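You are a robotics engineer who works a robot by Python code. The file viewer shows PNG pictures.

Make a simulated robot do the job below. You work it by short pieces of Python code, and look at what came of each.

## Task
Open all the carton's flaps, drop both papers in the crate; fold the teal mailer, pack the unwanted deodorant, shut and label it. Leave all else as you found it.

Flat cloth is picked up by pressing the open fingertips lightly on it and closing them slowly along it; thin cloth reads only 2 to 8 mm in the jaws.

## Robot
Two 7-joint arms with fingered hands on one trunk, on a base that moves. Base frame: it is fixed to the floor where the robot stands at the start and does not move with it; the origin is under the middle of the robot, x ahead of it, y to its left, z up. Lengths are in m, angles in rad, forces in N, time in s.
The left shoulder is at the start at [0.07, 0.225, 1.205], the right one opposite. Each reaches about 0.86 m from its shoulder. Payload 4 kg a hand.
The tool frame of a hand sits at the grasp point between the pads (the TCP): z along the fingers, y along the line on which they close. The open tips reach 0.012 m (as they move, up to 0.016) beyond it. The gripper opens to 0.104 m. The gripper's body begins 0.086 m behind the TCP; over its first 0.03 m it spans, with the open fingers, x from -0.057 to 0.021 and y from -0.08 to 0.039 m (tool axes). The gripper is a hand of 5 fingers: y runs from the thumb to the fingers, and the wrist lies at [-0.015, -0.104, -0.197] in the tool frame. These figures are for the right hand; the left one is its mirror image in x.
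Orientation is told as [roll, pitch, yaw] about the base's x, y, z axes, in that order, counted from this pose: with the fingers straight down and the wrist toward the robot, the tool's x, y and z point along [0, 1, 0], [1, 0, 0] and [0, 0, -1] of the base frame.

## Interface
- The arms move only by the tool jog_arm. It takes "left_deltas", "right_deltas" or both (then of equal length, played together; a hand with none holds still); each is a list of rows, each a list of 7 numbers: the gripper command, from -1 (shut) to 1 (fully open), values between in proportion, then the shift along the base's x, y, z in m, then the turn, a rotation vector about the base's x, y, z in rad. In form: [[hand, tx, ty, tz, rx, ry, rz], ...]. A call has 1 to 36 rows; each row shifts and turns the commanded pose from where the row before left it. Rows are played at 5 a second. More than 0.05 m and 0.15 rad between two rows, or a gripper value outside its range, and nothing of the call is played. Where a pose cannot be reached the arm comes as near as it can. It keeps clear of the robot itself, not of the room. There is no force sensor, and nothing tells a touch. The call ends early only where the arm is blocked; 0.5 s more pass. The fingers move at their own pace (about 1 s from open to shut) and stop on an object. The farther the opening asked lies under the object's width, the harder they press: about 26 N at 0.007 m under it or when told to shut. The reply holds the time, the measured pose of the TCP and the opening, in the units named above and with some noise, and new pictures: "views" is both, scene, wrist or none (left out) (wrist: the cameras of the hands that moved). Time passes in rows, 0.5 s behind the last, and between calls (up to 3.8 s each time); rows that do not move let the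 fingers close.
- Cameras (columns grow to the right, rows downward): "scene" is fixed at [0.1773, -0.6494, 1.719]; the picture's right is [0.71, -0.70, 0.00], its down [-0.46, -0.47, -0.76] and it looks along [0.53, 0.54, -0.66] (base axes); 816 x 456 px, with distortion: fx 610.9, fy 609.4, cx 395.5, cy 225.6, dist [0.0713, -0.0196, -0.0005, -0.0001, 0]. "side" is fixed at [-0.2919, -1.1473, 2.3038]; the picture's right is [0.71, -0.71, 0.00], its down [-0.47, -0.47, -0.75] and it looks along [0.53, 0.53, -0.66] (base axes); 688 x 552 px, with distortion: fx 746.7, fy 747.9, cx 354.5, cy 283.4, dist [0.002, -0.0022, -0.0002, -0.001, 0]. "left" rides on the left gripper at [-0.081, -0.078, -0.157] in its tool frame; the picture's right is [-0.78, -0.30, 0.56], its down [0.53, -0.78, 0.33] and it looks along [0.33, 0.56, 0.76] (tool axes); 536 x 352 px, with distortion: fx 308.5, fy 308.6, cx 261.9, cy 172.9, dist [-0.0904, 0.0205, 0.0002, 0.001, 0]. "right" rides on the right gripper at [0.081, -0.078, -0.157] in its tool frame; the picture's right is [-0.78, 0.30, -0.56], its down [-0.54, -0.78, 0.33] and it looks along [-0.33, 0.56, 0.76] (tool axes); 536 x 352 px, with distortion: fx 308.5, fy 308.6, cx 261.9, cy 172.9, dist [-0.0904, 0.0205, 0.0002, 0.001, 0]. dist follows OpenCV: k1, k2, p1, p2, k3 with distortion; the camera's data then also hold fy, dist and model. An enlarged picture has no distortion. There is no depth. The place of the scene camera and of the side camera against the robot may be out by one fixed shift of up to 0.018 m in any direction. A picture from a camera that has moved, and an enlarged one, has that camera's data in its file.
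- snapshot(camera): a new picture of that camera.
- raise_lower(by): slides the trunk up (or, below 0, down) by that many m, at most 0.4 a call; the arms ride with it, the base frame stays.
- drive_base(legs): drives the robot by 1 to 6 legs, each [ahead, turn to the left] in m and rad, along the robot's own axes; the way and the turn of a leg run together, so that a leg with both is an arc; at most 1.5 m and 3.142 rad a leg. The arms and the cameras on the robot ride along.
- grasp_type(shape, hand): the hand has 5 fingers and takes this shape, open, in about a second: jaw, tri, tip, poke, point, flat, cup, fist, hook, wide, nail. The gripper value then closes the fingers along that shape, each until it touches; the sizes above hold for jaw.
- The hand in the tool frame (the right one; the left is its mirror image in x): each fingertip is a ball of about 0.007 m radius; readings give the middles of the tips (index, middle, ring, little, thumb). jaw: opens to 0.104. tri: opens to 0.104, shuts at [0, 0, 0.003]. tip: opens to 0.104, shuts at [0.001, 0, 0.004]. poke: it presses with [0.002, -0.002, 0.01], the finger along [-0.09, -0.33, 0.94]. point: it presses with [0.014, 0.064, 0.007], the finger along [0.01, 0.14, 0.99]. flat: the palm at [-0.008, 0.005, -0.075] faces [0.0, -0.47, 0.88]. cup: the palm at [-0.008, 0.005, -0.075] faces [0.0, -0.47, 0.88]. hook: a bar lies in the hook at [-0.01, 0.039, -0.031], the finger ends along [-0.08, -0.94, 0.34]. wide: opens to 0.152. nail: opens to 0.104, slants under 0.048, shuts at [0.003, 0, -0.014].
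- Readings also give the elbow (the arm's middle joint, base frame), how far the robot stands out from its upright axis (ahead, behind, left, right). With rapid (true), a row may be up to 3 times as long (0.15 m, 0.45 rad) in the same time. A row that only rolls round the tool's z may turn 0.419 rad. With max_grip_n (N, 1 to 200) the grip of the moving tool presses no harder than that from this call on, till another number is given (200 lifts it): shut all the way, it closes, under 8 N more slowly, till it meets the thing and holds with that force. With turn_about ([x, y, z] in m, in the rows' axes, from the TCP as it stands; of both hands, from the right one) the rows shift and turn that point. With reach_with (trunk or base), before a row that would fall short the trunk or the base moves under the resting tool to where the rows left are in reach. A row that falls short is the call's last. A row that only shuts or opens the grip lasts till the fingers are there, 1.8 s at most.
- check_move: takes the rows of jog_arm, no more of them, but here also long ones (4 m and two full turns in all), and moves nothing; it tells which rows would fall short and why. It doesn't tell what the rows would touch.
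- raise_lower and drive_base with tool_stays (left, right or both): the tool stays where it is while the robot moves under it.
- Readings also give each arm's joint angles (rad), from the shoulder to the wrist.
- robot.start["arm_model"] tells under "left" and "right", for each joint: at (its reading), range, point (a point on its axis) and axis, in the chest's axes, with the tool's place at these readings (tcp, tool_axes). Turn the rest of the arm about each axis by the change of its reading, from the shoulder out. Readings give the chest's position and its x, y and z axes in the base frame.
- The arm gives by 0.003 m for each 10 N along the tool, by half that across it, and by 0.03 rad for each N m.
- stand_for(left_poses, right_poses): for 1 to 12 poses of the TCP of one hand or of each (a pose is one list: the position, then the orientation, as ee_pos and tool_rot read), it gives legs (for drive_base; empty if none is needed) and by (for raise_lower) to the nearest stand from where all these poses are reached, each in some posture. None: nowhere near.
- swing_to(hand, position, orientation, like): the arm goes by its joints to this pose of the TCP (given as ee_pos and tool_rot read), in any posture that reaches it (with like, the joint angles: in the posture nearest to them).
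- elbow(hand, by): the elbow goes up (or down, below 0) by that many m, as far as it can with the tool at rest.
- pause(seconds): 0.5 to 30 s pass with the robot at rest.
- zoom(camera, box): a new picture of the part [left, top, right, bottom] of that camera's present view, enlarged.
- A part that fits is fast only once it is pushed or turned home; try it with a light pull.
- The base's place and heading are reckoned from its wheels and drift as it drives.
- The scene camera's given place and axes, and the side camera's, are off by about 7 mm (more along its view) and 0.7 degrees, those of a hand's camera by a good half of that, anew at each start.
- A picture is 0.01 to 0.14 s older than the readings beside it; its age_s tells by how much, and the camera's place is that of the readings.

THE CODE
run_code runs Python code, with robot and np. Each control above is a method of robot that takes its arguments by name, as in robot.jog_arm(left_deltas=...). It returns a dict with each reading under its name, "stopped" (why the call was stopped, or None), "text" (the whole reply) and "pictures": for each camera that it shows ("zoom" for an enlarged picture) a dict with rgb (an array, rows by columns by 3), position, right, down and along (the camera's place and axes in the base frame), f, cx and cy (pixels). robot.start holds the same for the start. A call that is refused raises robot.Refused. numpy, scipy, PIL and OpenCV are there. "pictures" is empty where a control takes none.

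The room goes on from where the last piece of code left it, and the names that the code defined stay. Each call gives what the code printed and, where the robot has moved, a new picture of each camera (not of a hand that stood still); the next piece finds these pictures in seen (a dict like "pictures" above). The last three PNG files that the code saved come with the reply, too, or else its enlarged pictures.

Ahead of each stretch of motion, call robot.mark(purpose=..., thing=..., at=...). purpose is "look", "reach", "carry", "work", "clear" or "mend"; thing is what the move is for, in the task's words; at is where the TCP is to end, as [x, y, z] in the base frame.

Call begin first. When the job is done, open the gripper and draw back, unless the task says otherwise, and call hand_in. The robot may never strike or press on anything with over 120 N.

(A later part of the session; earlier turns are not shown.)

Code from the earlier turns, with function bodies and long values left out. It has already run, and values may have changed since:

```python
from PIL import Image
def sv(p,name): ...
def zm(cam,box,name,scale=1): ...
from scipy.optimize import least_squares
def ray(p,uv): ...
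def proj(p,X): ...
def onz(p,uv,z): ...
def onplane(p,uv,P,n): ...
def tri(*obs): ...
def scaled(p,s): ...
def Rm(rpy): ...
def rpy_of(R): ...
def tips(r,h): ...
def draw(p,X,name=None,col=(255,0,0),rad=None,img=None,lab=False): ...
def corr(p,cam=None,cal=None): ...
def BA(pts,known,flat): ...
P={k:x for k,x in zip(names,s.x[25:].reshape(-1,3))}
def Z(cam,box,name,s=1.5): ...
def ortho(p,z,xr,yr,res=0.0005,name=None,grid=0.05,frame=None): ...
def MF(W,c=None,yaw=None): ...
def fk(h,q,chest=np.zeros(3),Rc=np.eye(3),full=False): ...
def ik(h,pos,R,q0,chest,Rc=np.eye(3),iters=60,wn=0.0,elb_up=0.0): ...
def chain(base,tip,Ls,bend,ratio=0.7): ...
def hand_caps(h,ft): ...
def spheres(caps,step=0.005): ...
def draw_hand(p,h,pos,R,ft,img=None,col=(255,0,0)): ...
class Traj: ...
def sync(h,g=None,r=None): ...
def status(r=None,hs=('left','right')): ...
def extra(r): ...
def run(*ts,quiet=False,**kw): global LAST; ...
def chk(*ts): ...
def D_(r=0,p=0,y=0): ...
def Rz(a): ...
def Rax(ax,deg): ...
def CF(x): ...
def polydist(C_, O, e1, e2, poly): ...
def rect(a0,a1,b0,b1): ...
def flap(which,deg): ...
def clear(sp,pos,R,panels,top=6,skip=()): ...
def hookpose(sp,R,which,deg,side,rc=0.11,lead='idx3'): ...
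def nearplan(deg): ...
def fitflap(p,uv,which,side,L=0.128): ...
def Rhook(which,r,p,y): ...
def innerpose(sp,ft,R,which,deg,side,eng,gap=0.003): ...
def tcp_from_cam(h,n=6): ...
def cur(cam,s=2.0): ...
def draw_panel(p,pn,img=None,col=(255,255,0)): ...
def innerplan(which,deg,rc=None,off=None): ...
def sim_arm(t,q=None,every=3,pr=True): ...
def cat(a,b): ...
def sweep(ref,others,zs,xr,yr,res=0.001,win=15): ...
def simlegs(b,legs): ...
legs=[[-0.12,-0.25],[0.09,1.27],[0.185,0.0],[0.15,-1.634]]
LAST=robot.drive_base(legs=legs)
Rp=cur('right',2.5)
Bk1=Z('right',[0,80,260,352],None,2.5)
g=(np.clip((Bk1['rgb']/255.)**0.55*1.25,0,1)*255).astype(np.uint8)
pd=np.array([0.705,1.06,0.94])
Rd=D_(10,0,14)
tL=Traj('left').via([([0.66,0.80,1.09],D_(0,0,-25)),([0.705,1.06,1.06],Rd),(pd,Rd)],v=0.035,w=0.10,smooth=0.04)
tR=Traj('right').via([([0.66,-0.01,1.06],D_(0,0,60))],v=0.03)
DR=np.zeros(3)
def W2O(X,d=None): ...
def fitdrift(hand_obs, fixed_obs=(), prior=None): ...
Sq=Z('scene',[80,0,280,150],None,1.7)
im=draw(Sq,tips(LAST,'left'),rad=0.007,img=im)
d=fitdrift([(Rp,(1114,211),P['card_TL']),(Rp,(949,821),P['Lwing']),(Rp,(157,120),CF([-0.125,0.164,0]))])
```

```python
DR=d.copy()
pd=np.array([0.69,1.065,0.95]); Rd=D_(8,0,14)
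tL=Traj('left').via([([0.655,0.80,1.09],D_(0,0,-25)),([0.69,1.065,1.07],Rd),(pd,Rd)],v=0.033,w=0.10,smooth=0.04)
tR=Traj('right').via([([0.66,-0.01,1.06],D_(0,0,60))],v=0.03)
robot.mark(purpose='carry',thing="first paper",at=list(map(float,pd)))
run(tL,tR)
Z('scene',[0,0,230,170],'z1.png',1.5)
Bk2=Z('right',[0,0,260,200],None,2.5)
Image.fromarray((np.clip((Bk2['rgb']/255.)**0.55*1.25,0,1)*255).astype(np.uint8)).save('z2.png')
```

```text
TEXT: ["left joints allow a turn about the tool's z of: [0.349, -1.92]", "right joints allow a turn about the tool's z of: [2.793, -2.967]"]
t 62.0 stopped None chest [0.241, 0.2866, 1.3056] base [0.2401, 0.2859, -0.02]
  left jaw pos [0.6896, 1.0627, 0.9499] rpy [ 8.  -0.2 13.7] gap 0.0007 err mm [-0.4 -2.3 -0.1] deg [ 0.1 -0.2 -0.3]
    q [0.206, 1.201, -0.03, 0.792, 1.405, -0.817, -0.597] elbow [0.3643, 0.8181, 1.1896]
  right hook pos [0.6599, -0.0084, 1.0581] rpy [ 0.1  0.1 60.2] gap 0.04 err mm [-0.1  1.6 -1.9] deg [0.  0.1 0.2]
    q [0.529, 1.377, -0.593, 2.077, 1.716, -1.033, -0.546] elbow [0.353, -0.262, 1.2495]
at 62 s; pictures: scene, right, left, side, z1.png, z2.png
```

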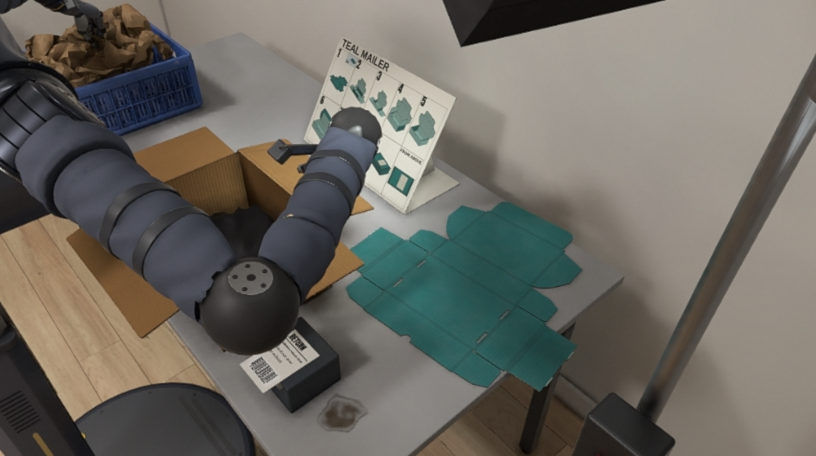

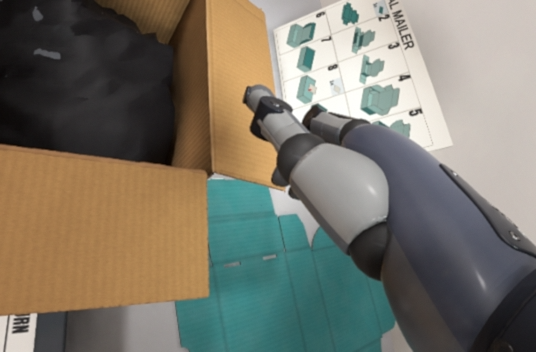

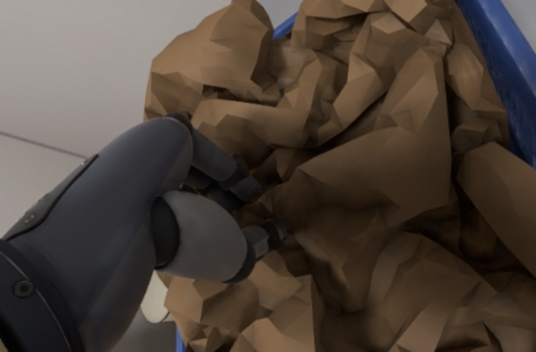

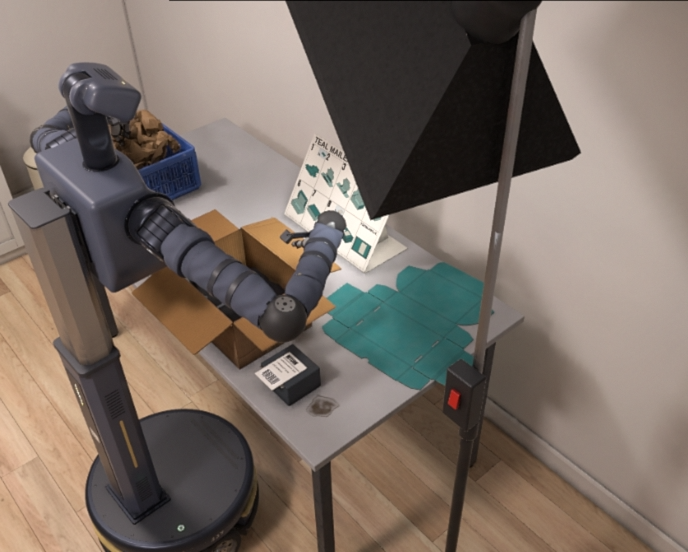

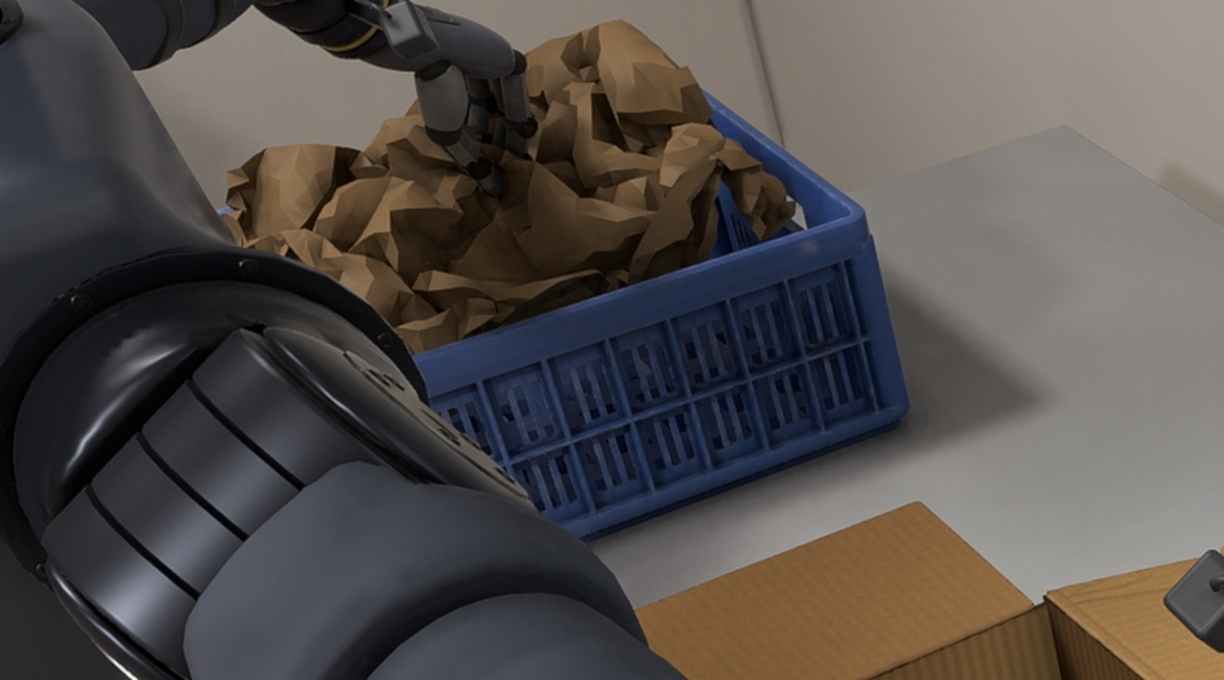

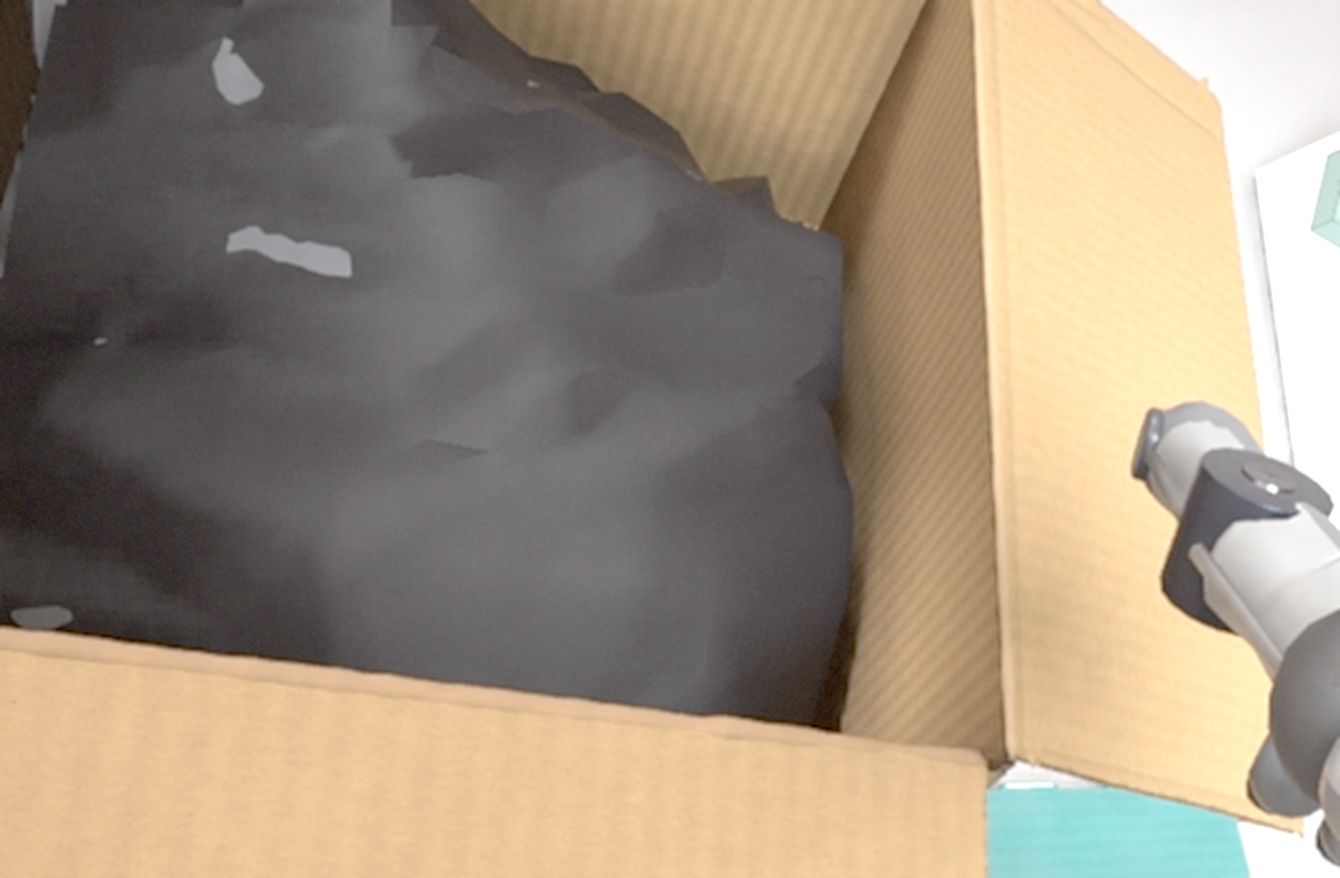

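```python
for n,a,b in [('speck',(253,531),(100,341)),('patchR',(437,448),(351,276)),('patchL',(347,434),(227,251)),('drop',(360,315),(240,104)),('lowpatch',(204,803),(41,616)),('dot',(564,234),(533,84)),('dot2',(675,278),(695,175)),('cornerR',(775,309),(840,238))]:
    print(n,*tri((Bk1,a),(Bk2,b)))
pd2=np.array([0.698,1.063,0.885])
t=Traj('left').to(pd2,D_(8,0,14),v=0.025)
chk(t)
robot.mark(purpose='carry',thing="first paper",at=list(map(float,pd2)))
t.hold(1,g=0.7)
run(t)
Z('scene',[0,0,230,170],'z1.png',1.5)
```

```text
speck [0.4793 0.2327 0.8048] [0.0001, 0.0001]
patchR [0.5365 0.263  0.8218] [0.0, 0.0]
patchL [0.5051 0.2694 0.8109] [0.0001, 0.0001]
drop [0.5039 0.3155 0.8226] [0.0004, 0.0004]
lowpatch [0.4782 0.1433 0.8086] [0.0001, 0.0001]
dot [0.5831 0.3689 0.8158] [0.0, 0.0]
dot2 [0.6403 0.3576 0.8092] [0.0003, 0.0003]
cornerR [0.6964 0.348  0.8101] [0.0001, 0.0001]
check(4 rows, step 1): every row is in reach
left fingertips at the last pose, as now bent (base frame): [[0.709, 1.062, 0.879], [0.699, 1.074, 0.883], [0.694, 1.09, 0.889], [0.696, 1.104, 0.904], [0.695, 1.059, 0.883]]
TEXT: ["left joints allow a turn about the tool's z of: [0.0, 0.0]"]
t 63.9 stopped None chest [0.241, 0.2865, 1.3056] base [0.2401, 0.2859, -0.02]
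  left jaw pos [0.6977, 1.0617, 0.8841] rpy [ 8.  -0.2 13.8] gap 0.088 err mm [-0.3 -1.3 -0.9] deg [ 0.1 -0.2 -0.2]
    q [0.428, 1.045, -0.087, 0.52, 1.361, -0.754, -0.819] elbow [0.4083, 0.7929, 1.161]
at 64 s; pictures: scene, left, side, z1.png
```

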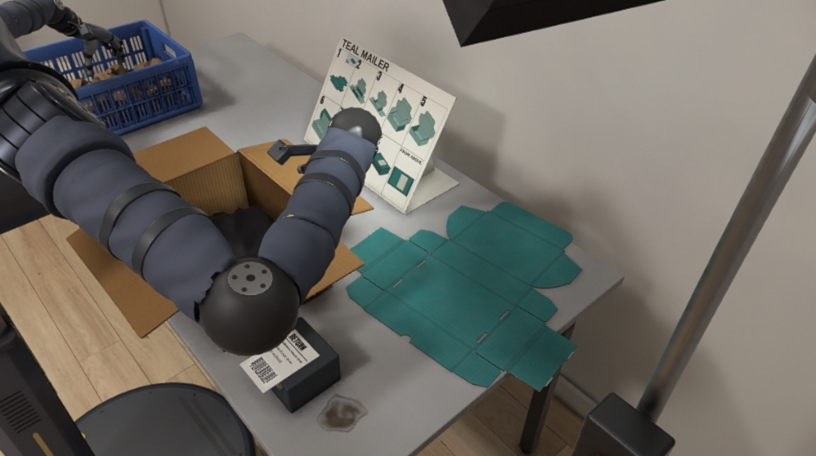

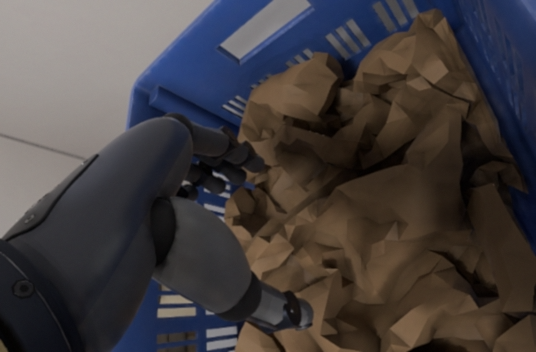

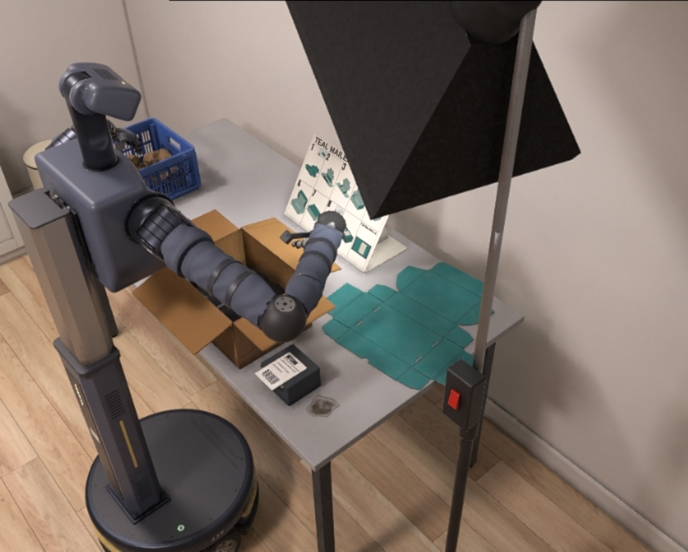

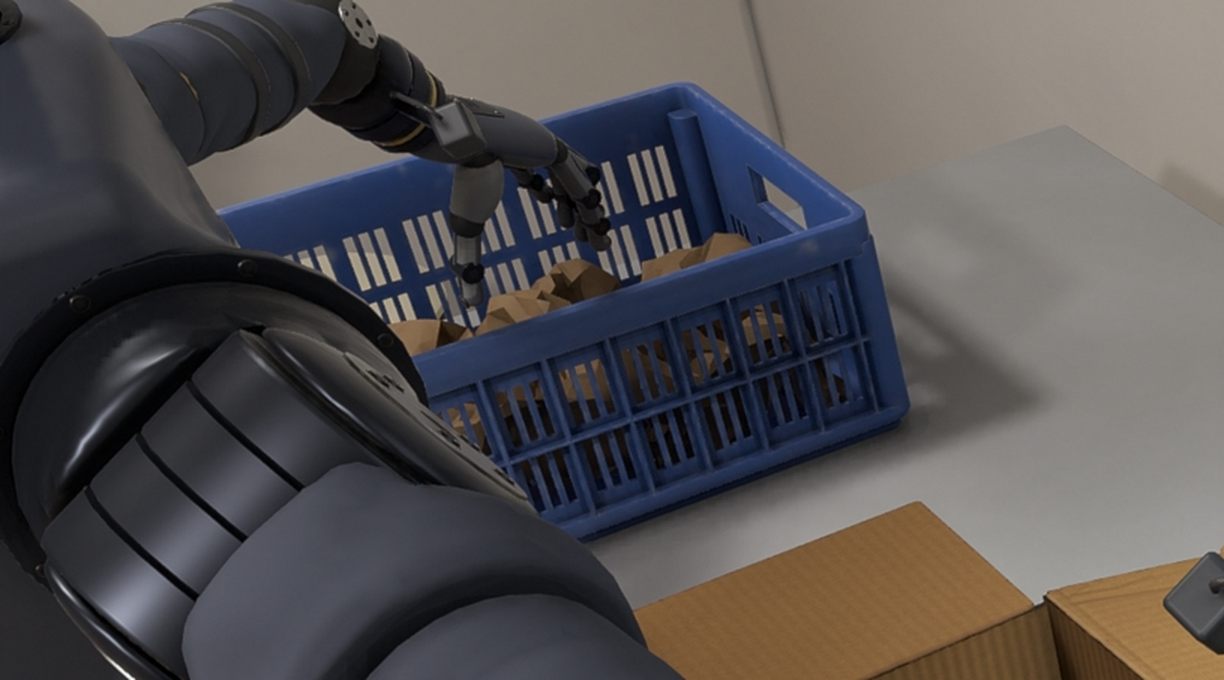

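```python
pp=np.array([0.60,0.30,0.94])
robot.mark(purpose='reach',thing="second paper",at=[0.59,0.27,0.82])
t=Traj('left').via([([0.69,1.03,1.0],D_(5,0,10),0.6),([0.63,0.55,1.03],D_(0,0,-45),0.5),(pp,D_(0,0,-70),0.5)],v=0.043,w=0.12,smooth=0.05)
chk(t); run(t)
def bright(p,name,g=0.5,k=1.3): Image.fromarray((np.clip((p['rgb']/255.)**g*k,0,1)*255).astype(np.uint8)).save(name)
Bk3=cur('left',2.5); bright(Bk3,'z1.png')
Bk4=Z('right',[0,0,260,200],None,2.5); bright(Bk4,'z2.png')
```

```text
check(22 rows, step 1): every row is in reach
left fingertips at the last pose, as now bent (base frame): [[0.612, 0.249, 0.936], [0.628, 0.255, 0.936], [0.644, 0.26, 0.94], [0.656, 0.269, 0.955], [0.582, 0.348, 0.937]]
TEXT: ["left joints allow a turn about the tool's z of: [3.665, -1.745]"]
t 69.5 stopped None chest [0.2408, 0.2865, 1.3048] base [0.2401, 0.2859, -0.02]
  left jaw pos [0.599, 0.299, 0.9391] rpy [  0.    0.1 -70. ] gap 0.0783 err mm [-1.  -1.  -0.9] deg [ 0.1  0.  -0. ]
    q [0.367, 0.522, -0.852, 2.187, 0.744, -1.316, -0.112] elbow [0.435, 0.6571, 1.0337]
at 70 s; pictures: scene, left, side, z1.png, z2.png
```

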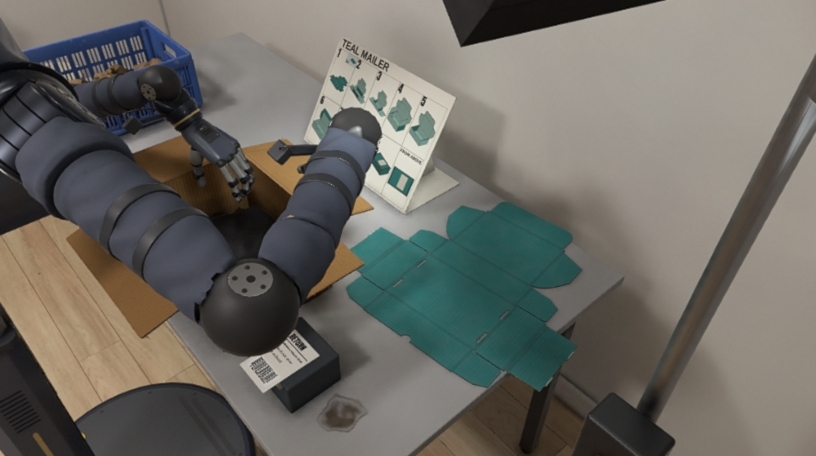

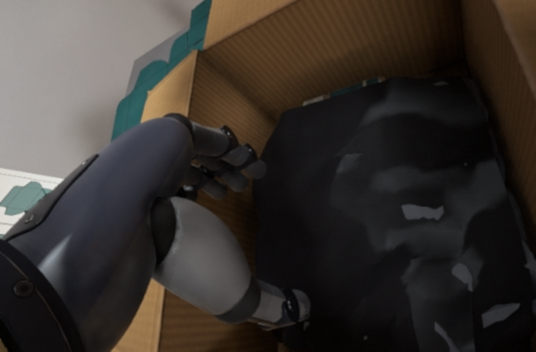

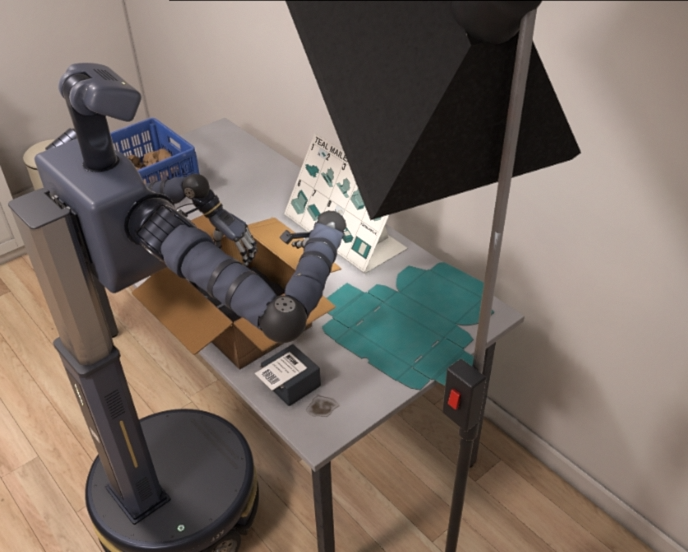

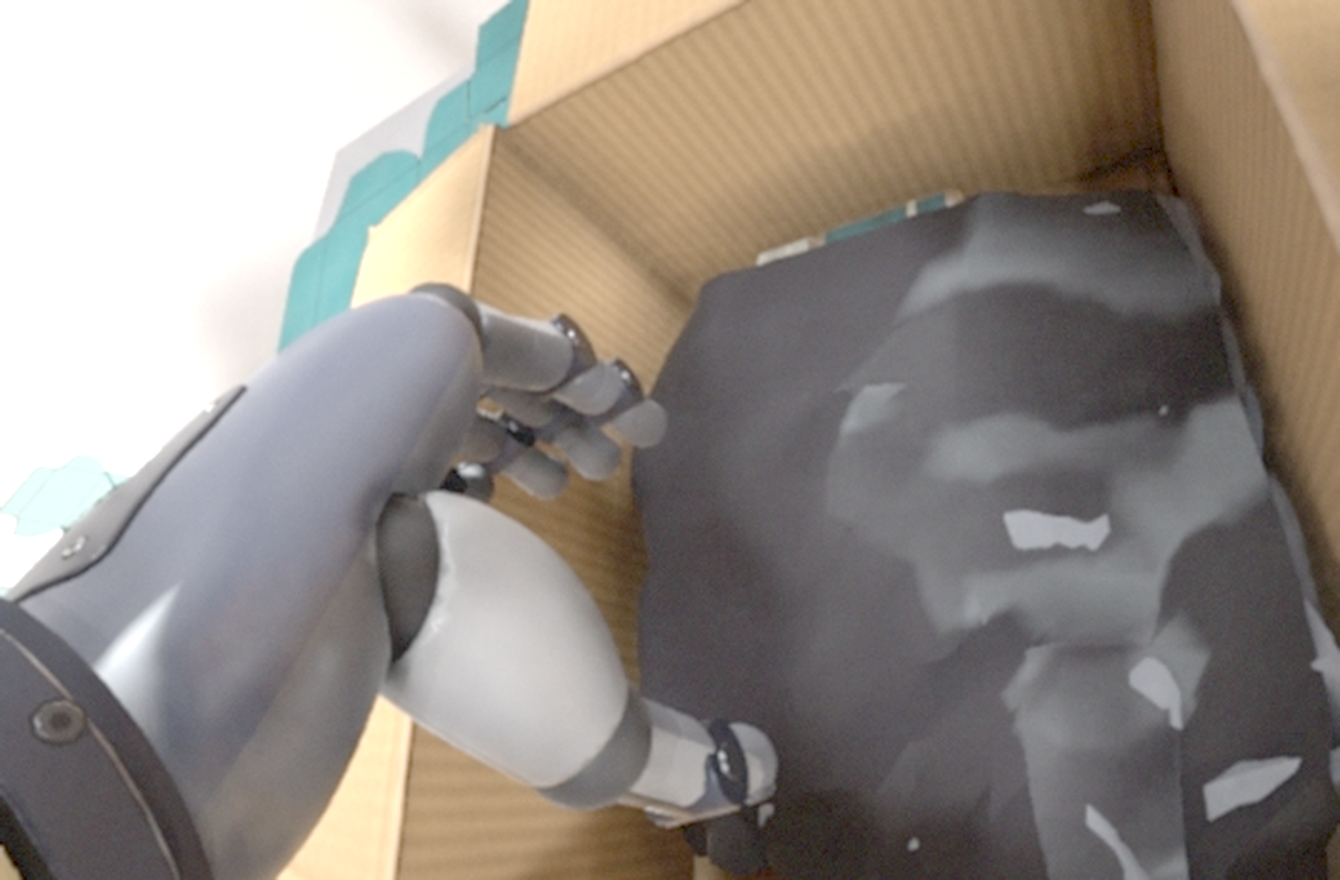

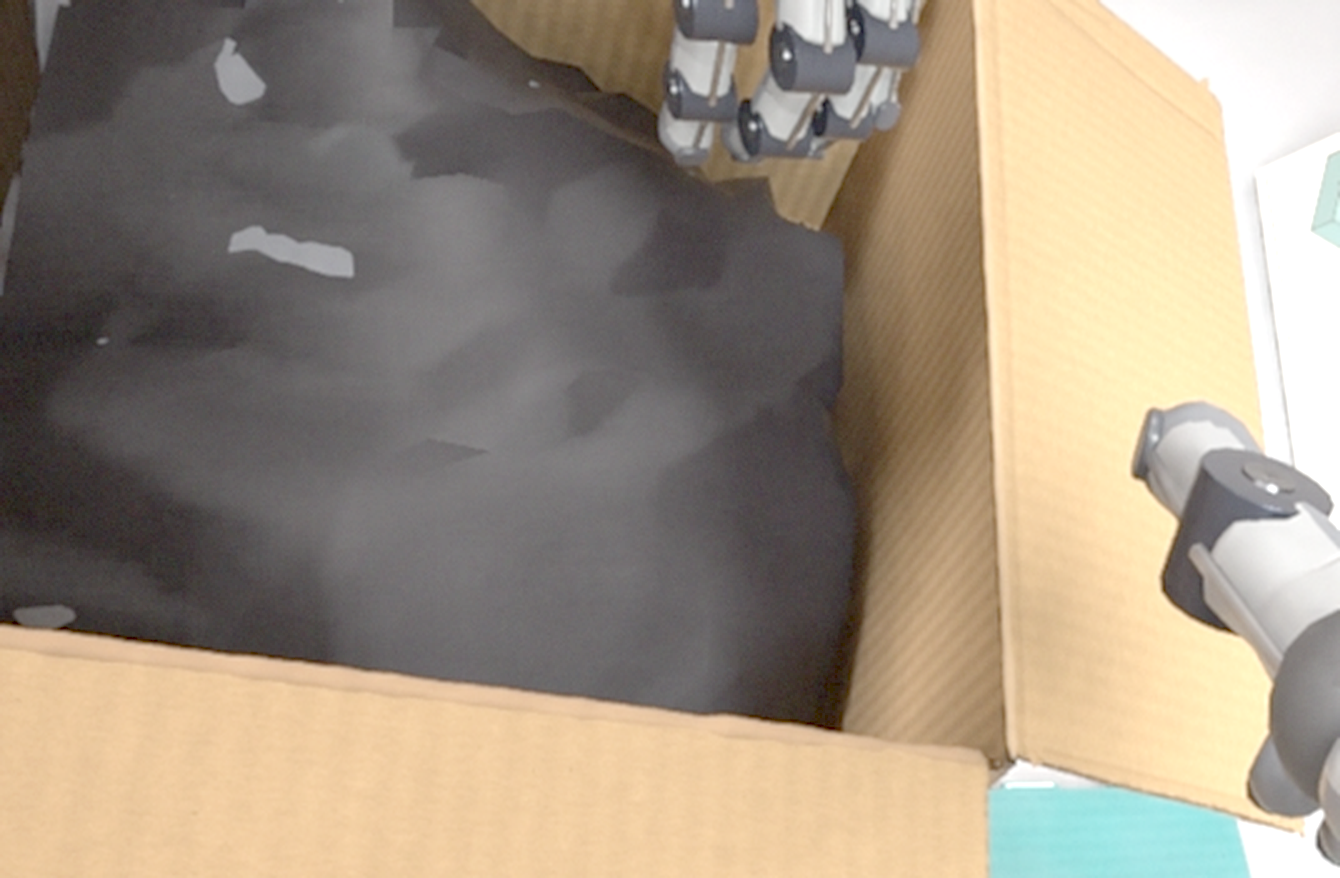

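```python
print('crease',tri((Bk1,(562,588)),(Bk2,(486,452)),(Bk3,(836,390))))
print('crease2',tri((Bk1,(536,597)),(Bk2,(430,440)),(Bk3,(902,386))))
print('fold',tri((Bk1,(466,355)),(Bk2,(412,177)),(Bk3,(985,620))))
print('patchR',tri((Bk1,(437,448)),(Bk2,(351,276)),(Bk3,(1003,515))))
print('can cap',tri((Bk1,(645,820)),(Bk3,(757,257))), tri((Bk1,(362,845)),(Bk3,(960,192))))
ims=[]
for p in (Bk1,Bk3,Bk4):
    q=dict(p); q['rgb']=(np.clip((p['rgb']/255.)**0.6*2.0,0,1)*255).astype(np.uint8); ims.append(ortho(q,0.825,(0.44,0.72),(0.08,0.42),res=0.0006,grid=0.02))
Image.fromarray(np.hstack(ims)).save('z1.png')
```

```text
crease (array([0.5822, 0.2048, 0.8349]), [0.003, 0.0079, 0.0049])
crease2 (array([0.5665, 0.2054, 0.8297]), [0.0098, 0.0062, 0.0043])
fold (array([0.5469, 0.2999, 0.8301]), [0.004, 0.0029, 0.0013])
patchR (array([0.5368, 0.263 , 0.8218]), [0.0003, 0.0003, 0.0006])
can cap (array([0.624 , 0.1168, 0.8205]), [0.0016, 0.0016]) (array([0.5263, 0.1247, 0.8222]), [0.001, 0.001])
at 70 s; pictures: z1.png
```

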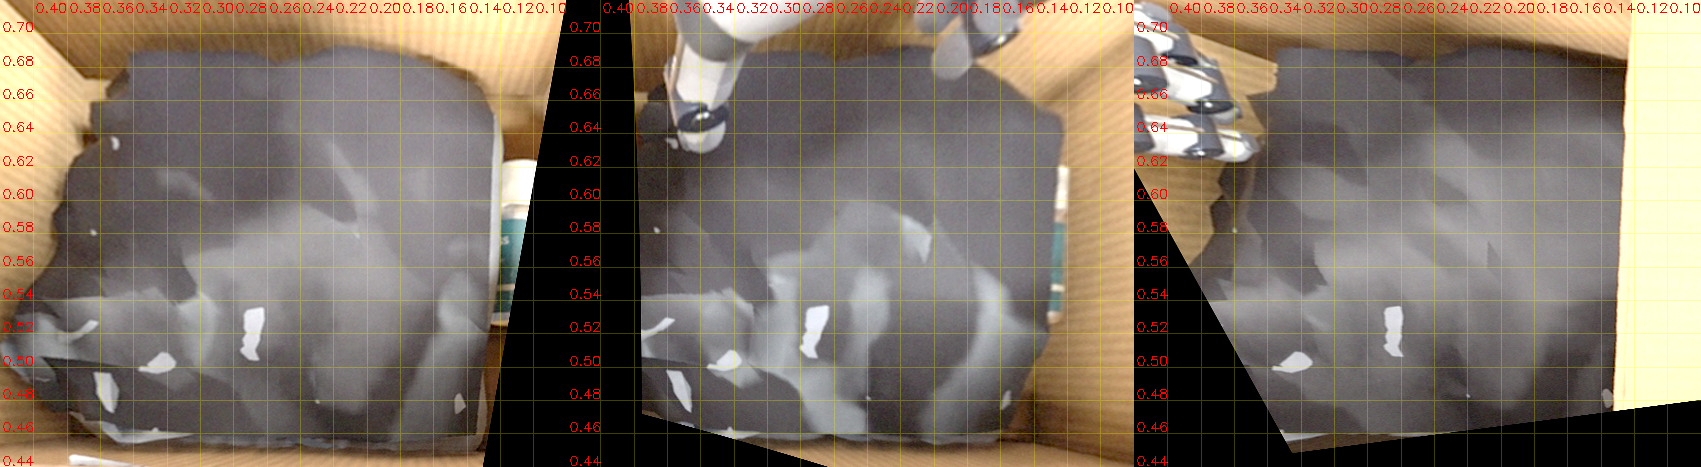

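```python
pg=np.array([0.585,0.25,0.829]); Rg=D_(0,0,-12)
robot.mark(purpose='reach',thing="second paper",at=list(map(float,pg)))
t=Traj('left').via([(pg+[0,0.003,0.035],Rg,0.7)],v=0.03,ease=(True,False)).to(pg,v=0.012,ease=(False,True))
chk(t); run(t); print(LAST['left_fingertips'])
bright(cur('left',2.5),'z1.png'); bright(Z('right',[0,0,260,200],None,2.5),'z2.png')
```

```text
check(13 rows, step 1): every row is in reach
left fingertips at the last pose, as now bent (base frame): [[0.628, 0.234, 0.825], [0.632, 0.25, 0.825], [0.636, 0.266, 0.829], [0.64, 0.281, 0.843], [0.539, 0.259, 0.826]]
TEXT: ["left joints allow a turn about the tool's z of: [4.538, -0.524]"]
t 72.5 stopped None chest [0.2407, 0.2855, 1.3061] base [0.2401, 0.2859, -0.02]
  left jaw pos [0.5851, 0.2514, 0.8291] rpy [ -0.1  -0.1 -12.1] gap 0.0877 err mm [0.1 1.4 0.1] deg [-0.1 -0.1 -0.1]
    q [-0.056, 0.134, -0.93, 1.941, -0.403, -1.319, 0.759] elbow [0.3053, 0.5385, 0.9739]
[[-0.0056, 0.0513, 0.0036], [0.011, 0.0514, 0.0038], [0.028, 0.0515, 0.0], [0.0413, 0.0523, -0.017], [0.0011, -0.0523, 0.0032]]
at 73 s; pictures: scene, left, side, z1.png, z2.png
```

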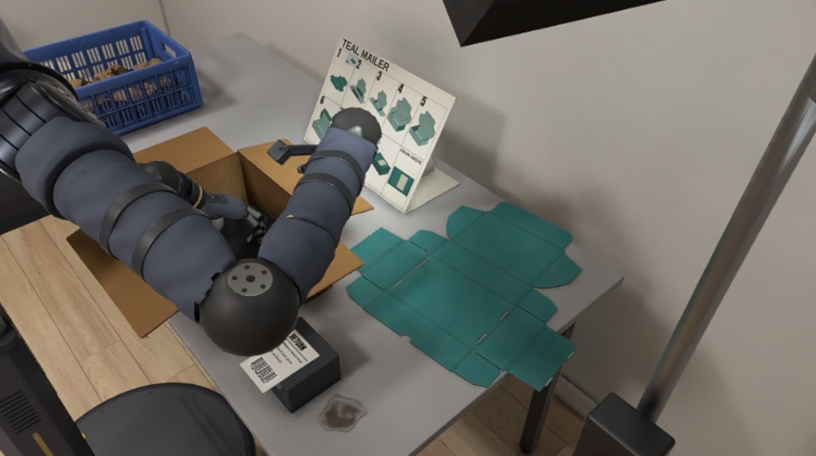

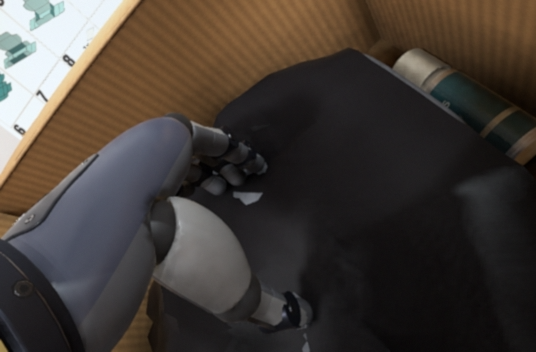

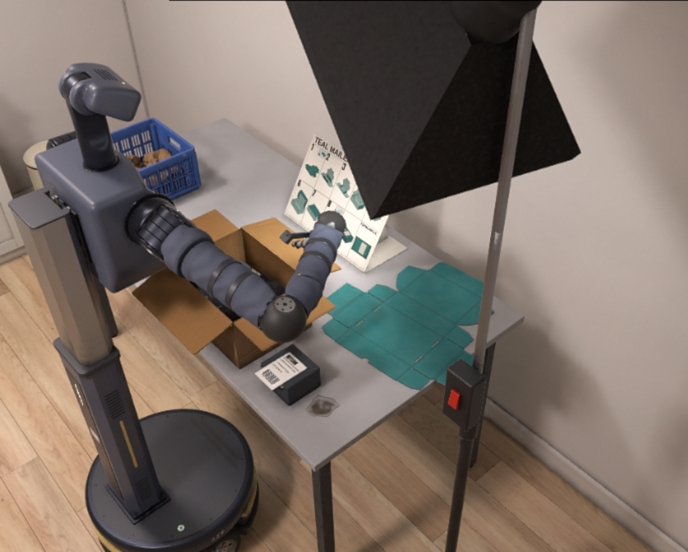

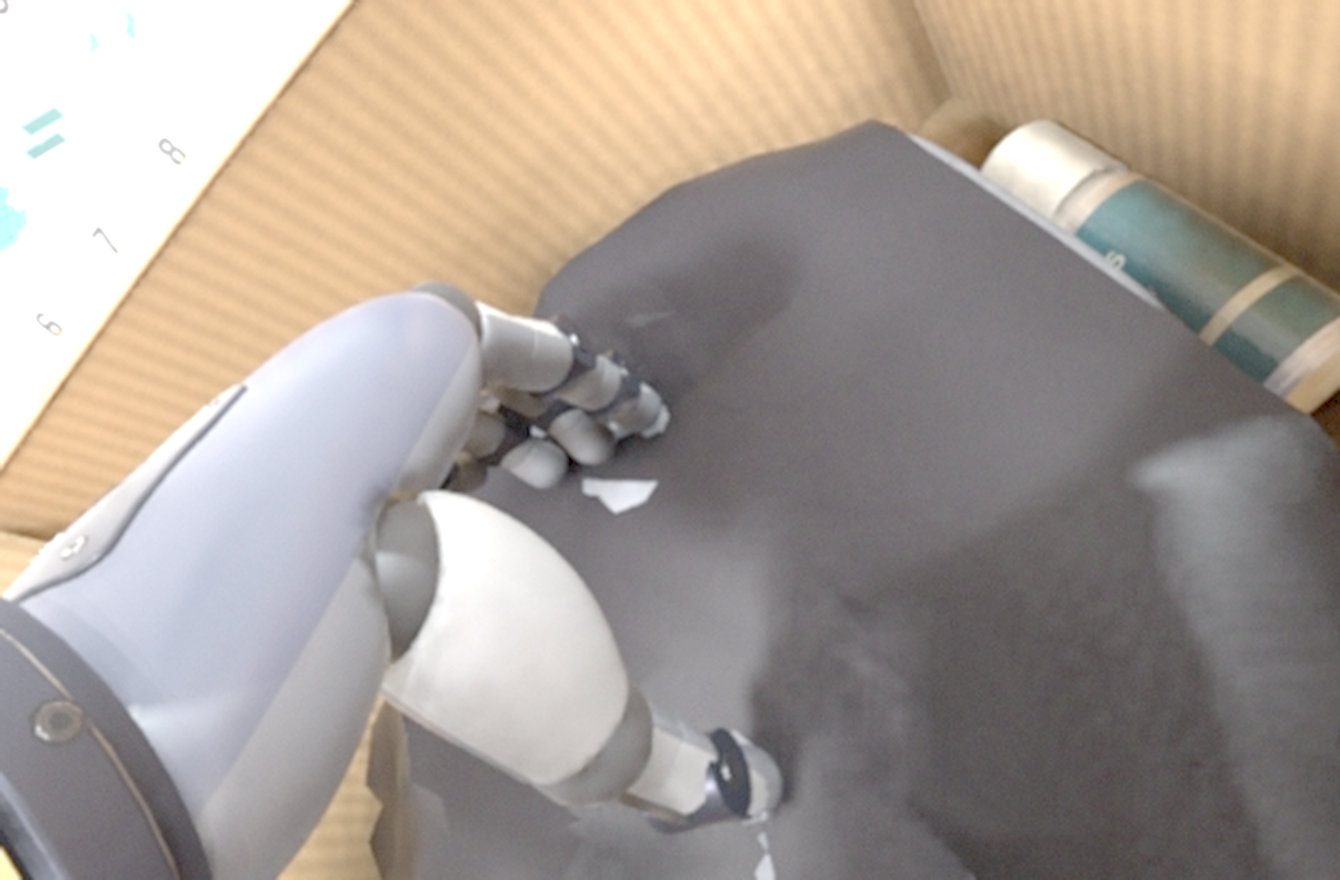

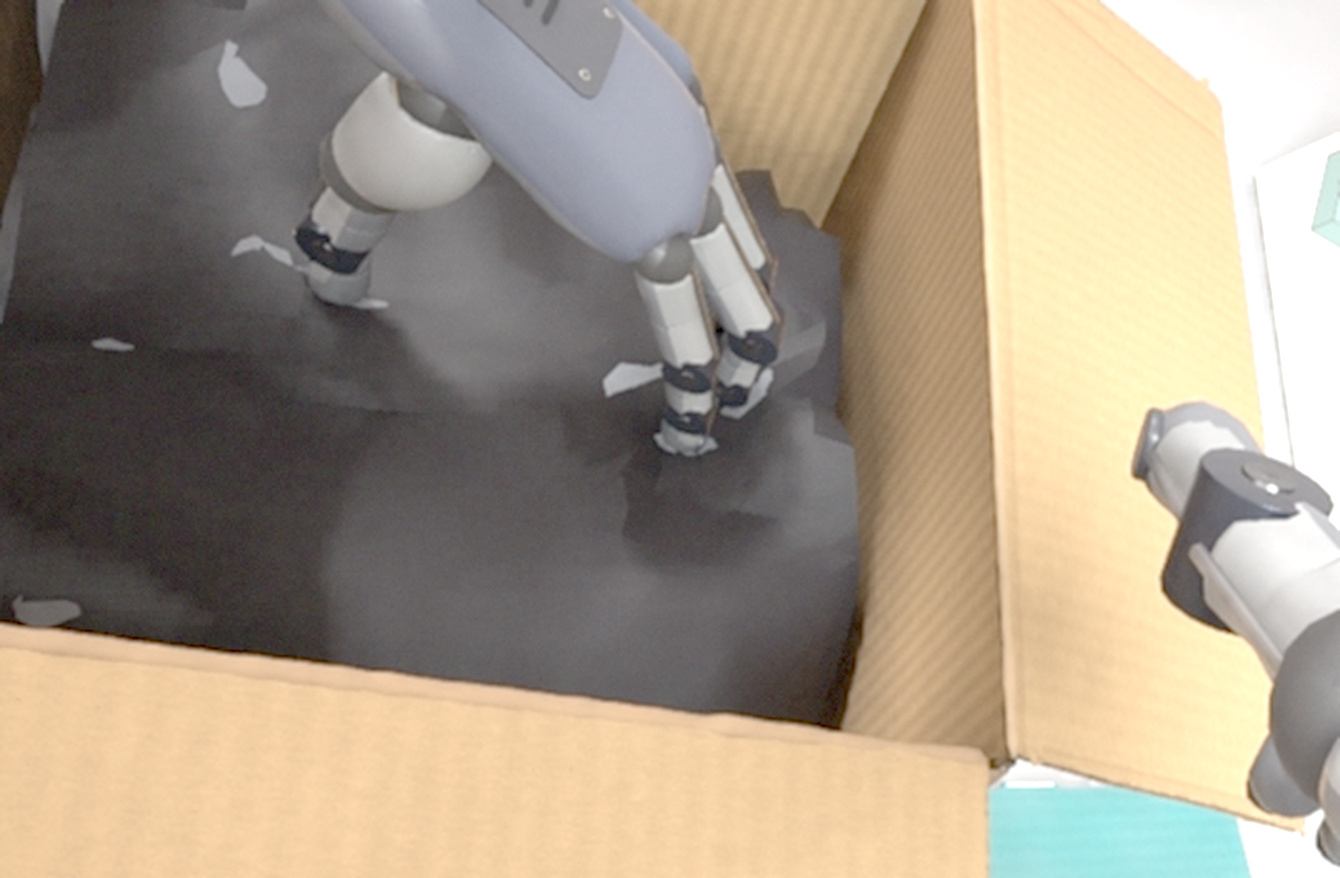

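```python
robot.mark(purpose='work',thing="second paper: gather a fold",at=[0.585,0.25,0.825])
t=Traj('left').to(pg-[0,0,0.004],g=0.4,n=2,ease=(False,False)).to(None,g=-1,n=7,ease=(False,False)).hold(2)
run(t,max_grip_n=20); print(LAST['left_fingertips'])
bright(cur('left',2.5),'z1.png'); bright(Z('right',[0,0,260,200],None,2.5),'z2.png')
```

```text
TEXT: ["left joints allow a turn about the tool's z of: [4.538, -0.524]"]
t 76.4 stopped None chest [0.2409, 0.2855, 1.3061] base [0.2401, 0.2859, -0.02]
  left jaw pos [0.5855, 0.2497, 0.8263] rpy [ -0.1   0.  -12.2] gap 0.0134 err mm [ 0.5 -0.3  1.3] deg [-0.1  0.  -0.2]
    q [-0.056, 0.134, -0.93, 1.93, -0.403, -1.309, 0.761] elbow [0.3053, 0.5385, 0.9739]
[[-0.006, 0.0143, 0.0037], [0.0109, 0.0144, 0.0029], [0.028, 0.0119, 0.0009], [0.0419, 0.0123, -0.0113], [-0.002, -0.0041, -0.0003]]
at 78 s; pictures: scene, left, side, z1.png, z2.png
```

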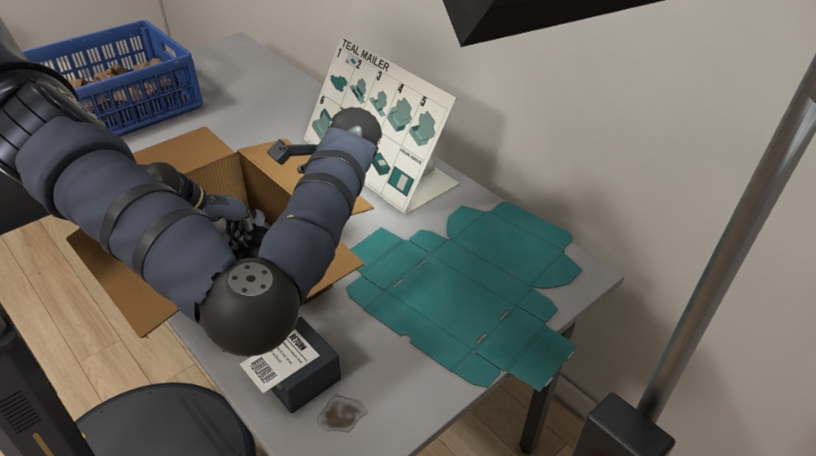

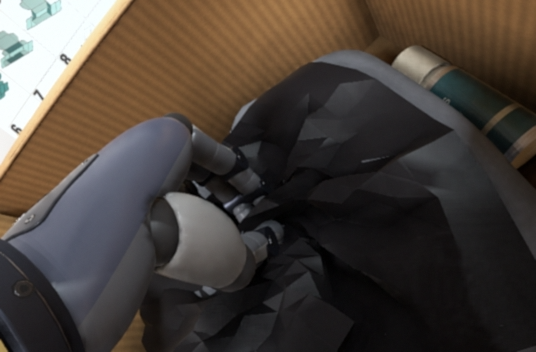

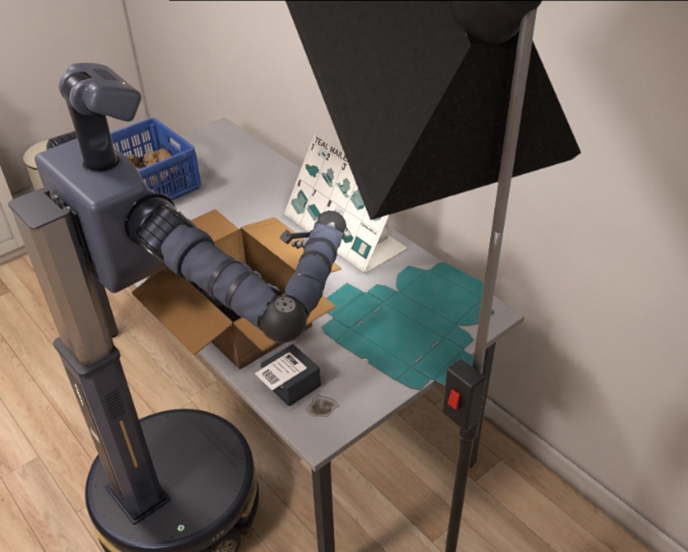

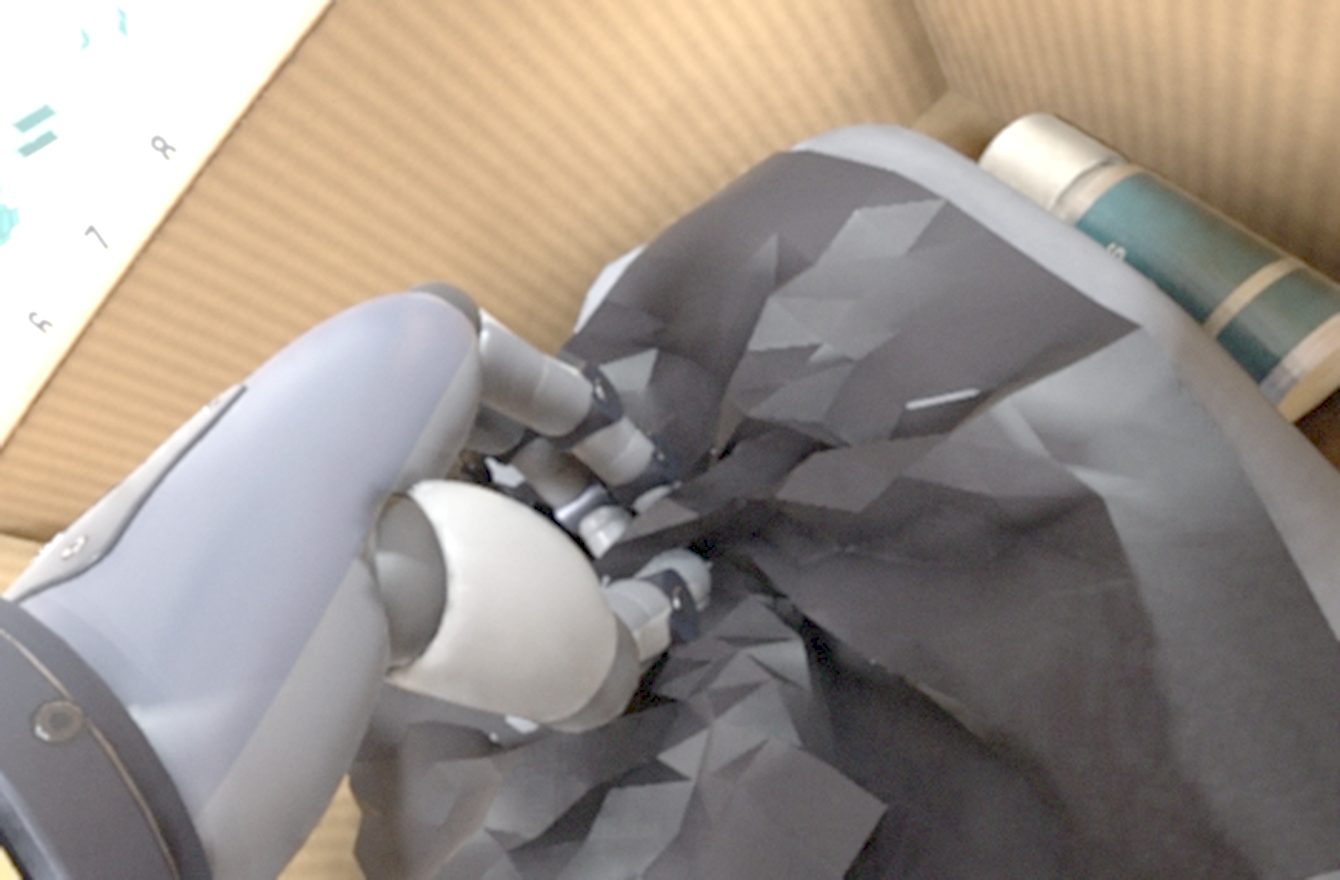

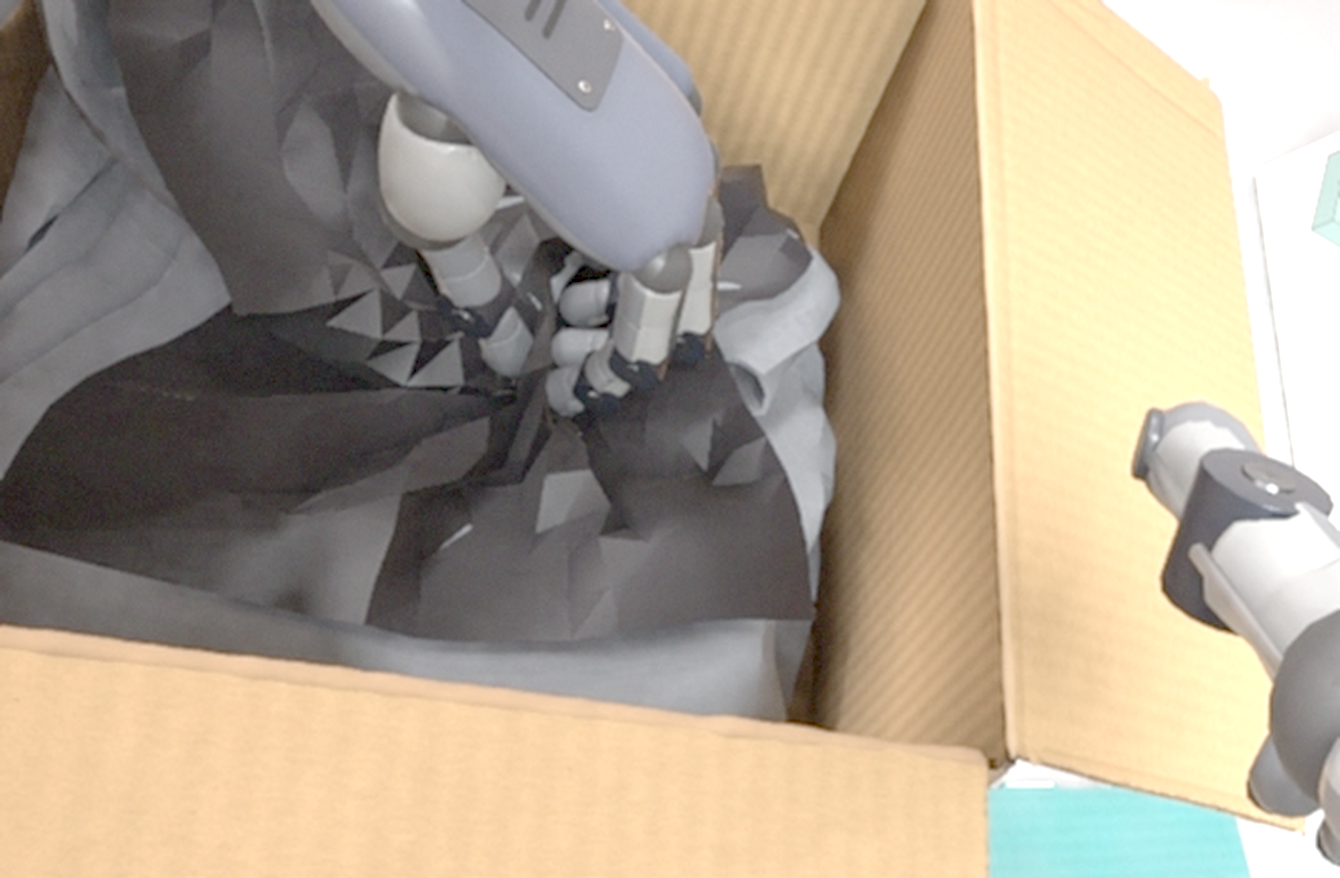

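```python
robot.mark(purpose='carry',thing="second paper",at=[0.69,1.04,0.93])
t=Traj('left').by([0,0,0.045],v=0.012)
run(t); print(LAST['left_fingertips'])
bright(cur('left',2.5),'z1.png'); bright(Z('right',[0,0,260,200],None,2.5),'z2.png')
```

```text
TEXT: ["left joints allow a turn about the tool's z of: [4.712, -0.524]"]
t 79.6 stopped None chest [0.241, 0.2854, 1.3061] base [0.2401, 0.2859, -0.02]
  left jaw pos [0.5836, 0.2509, 0.8707] rpy [ -0.1   0.2 -12.1] gap 0.0088 err mm [-1.4  0.9  0.7] deg [-0.   0.2 -0.1]
    q [-0.04, 0.105, -0.922, 2.049, -0.389, -1.447, 0.691] elbow [0.3137, 0.5282, 0.9717]
[[-0.006, 0.0143, 0.0037], [0.011, 0.012, 0.0043], [0.0274, 0.008, 0.0014], [0.0416, 0.0083, -0.0123], [-0.0023, -0.003, -0.0001]]
at 81 s; pictures: scene, left, side, z1.png, z2.png
```

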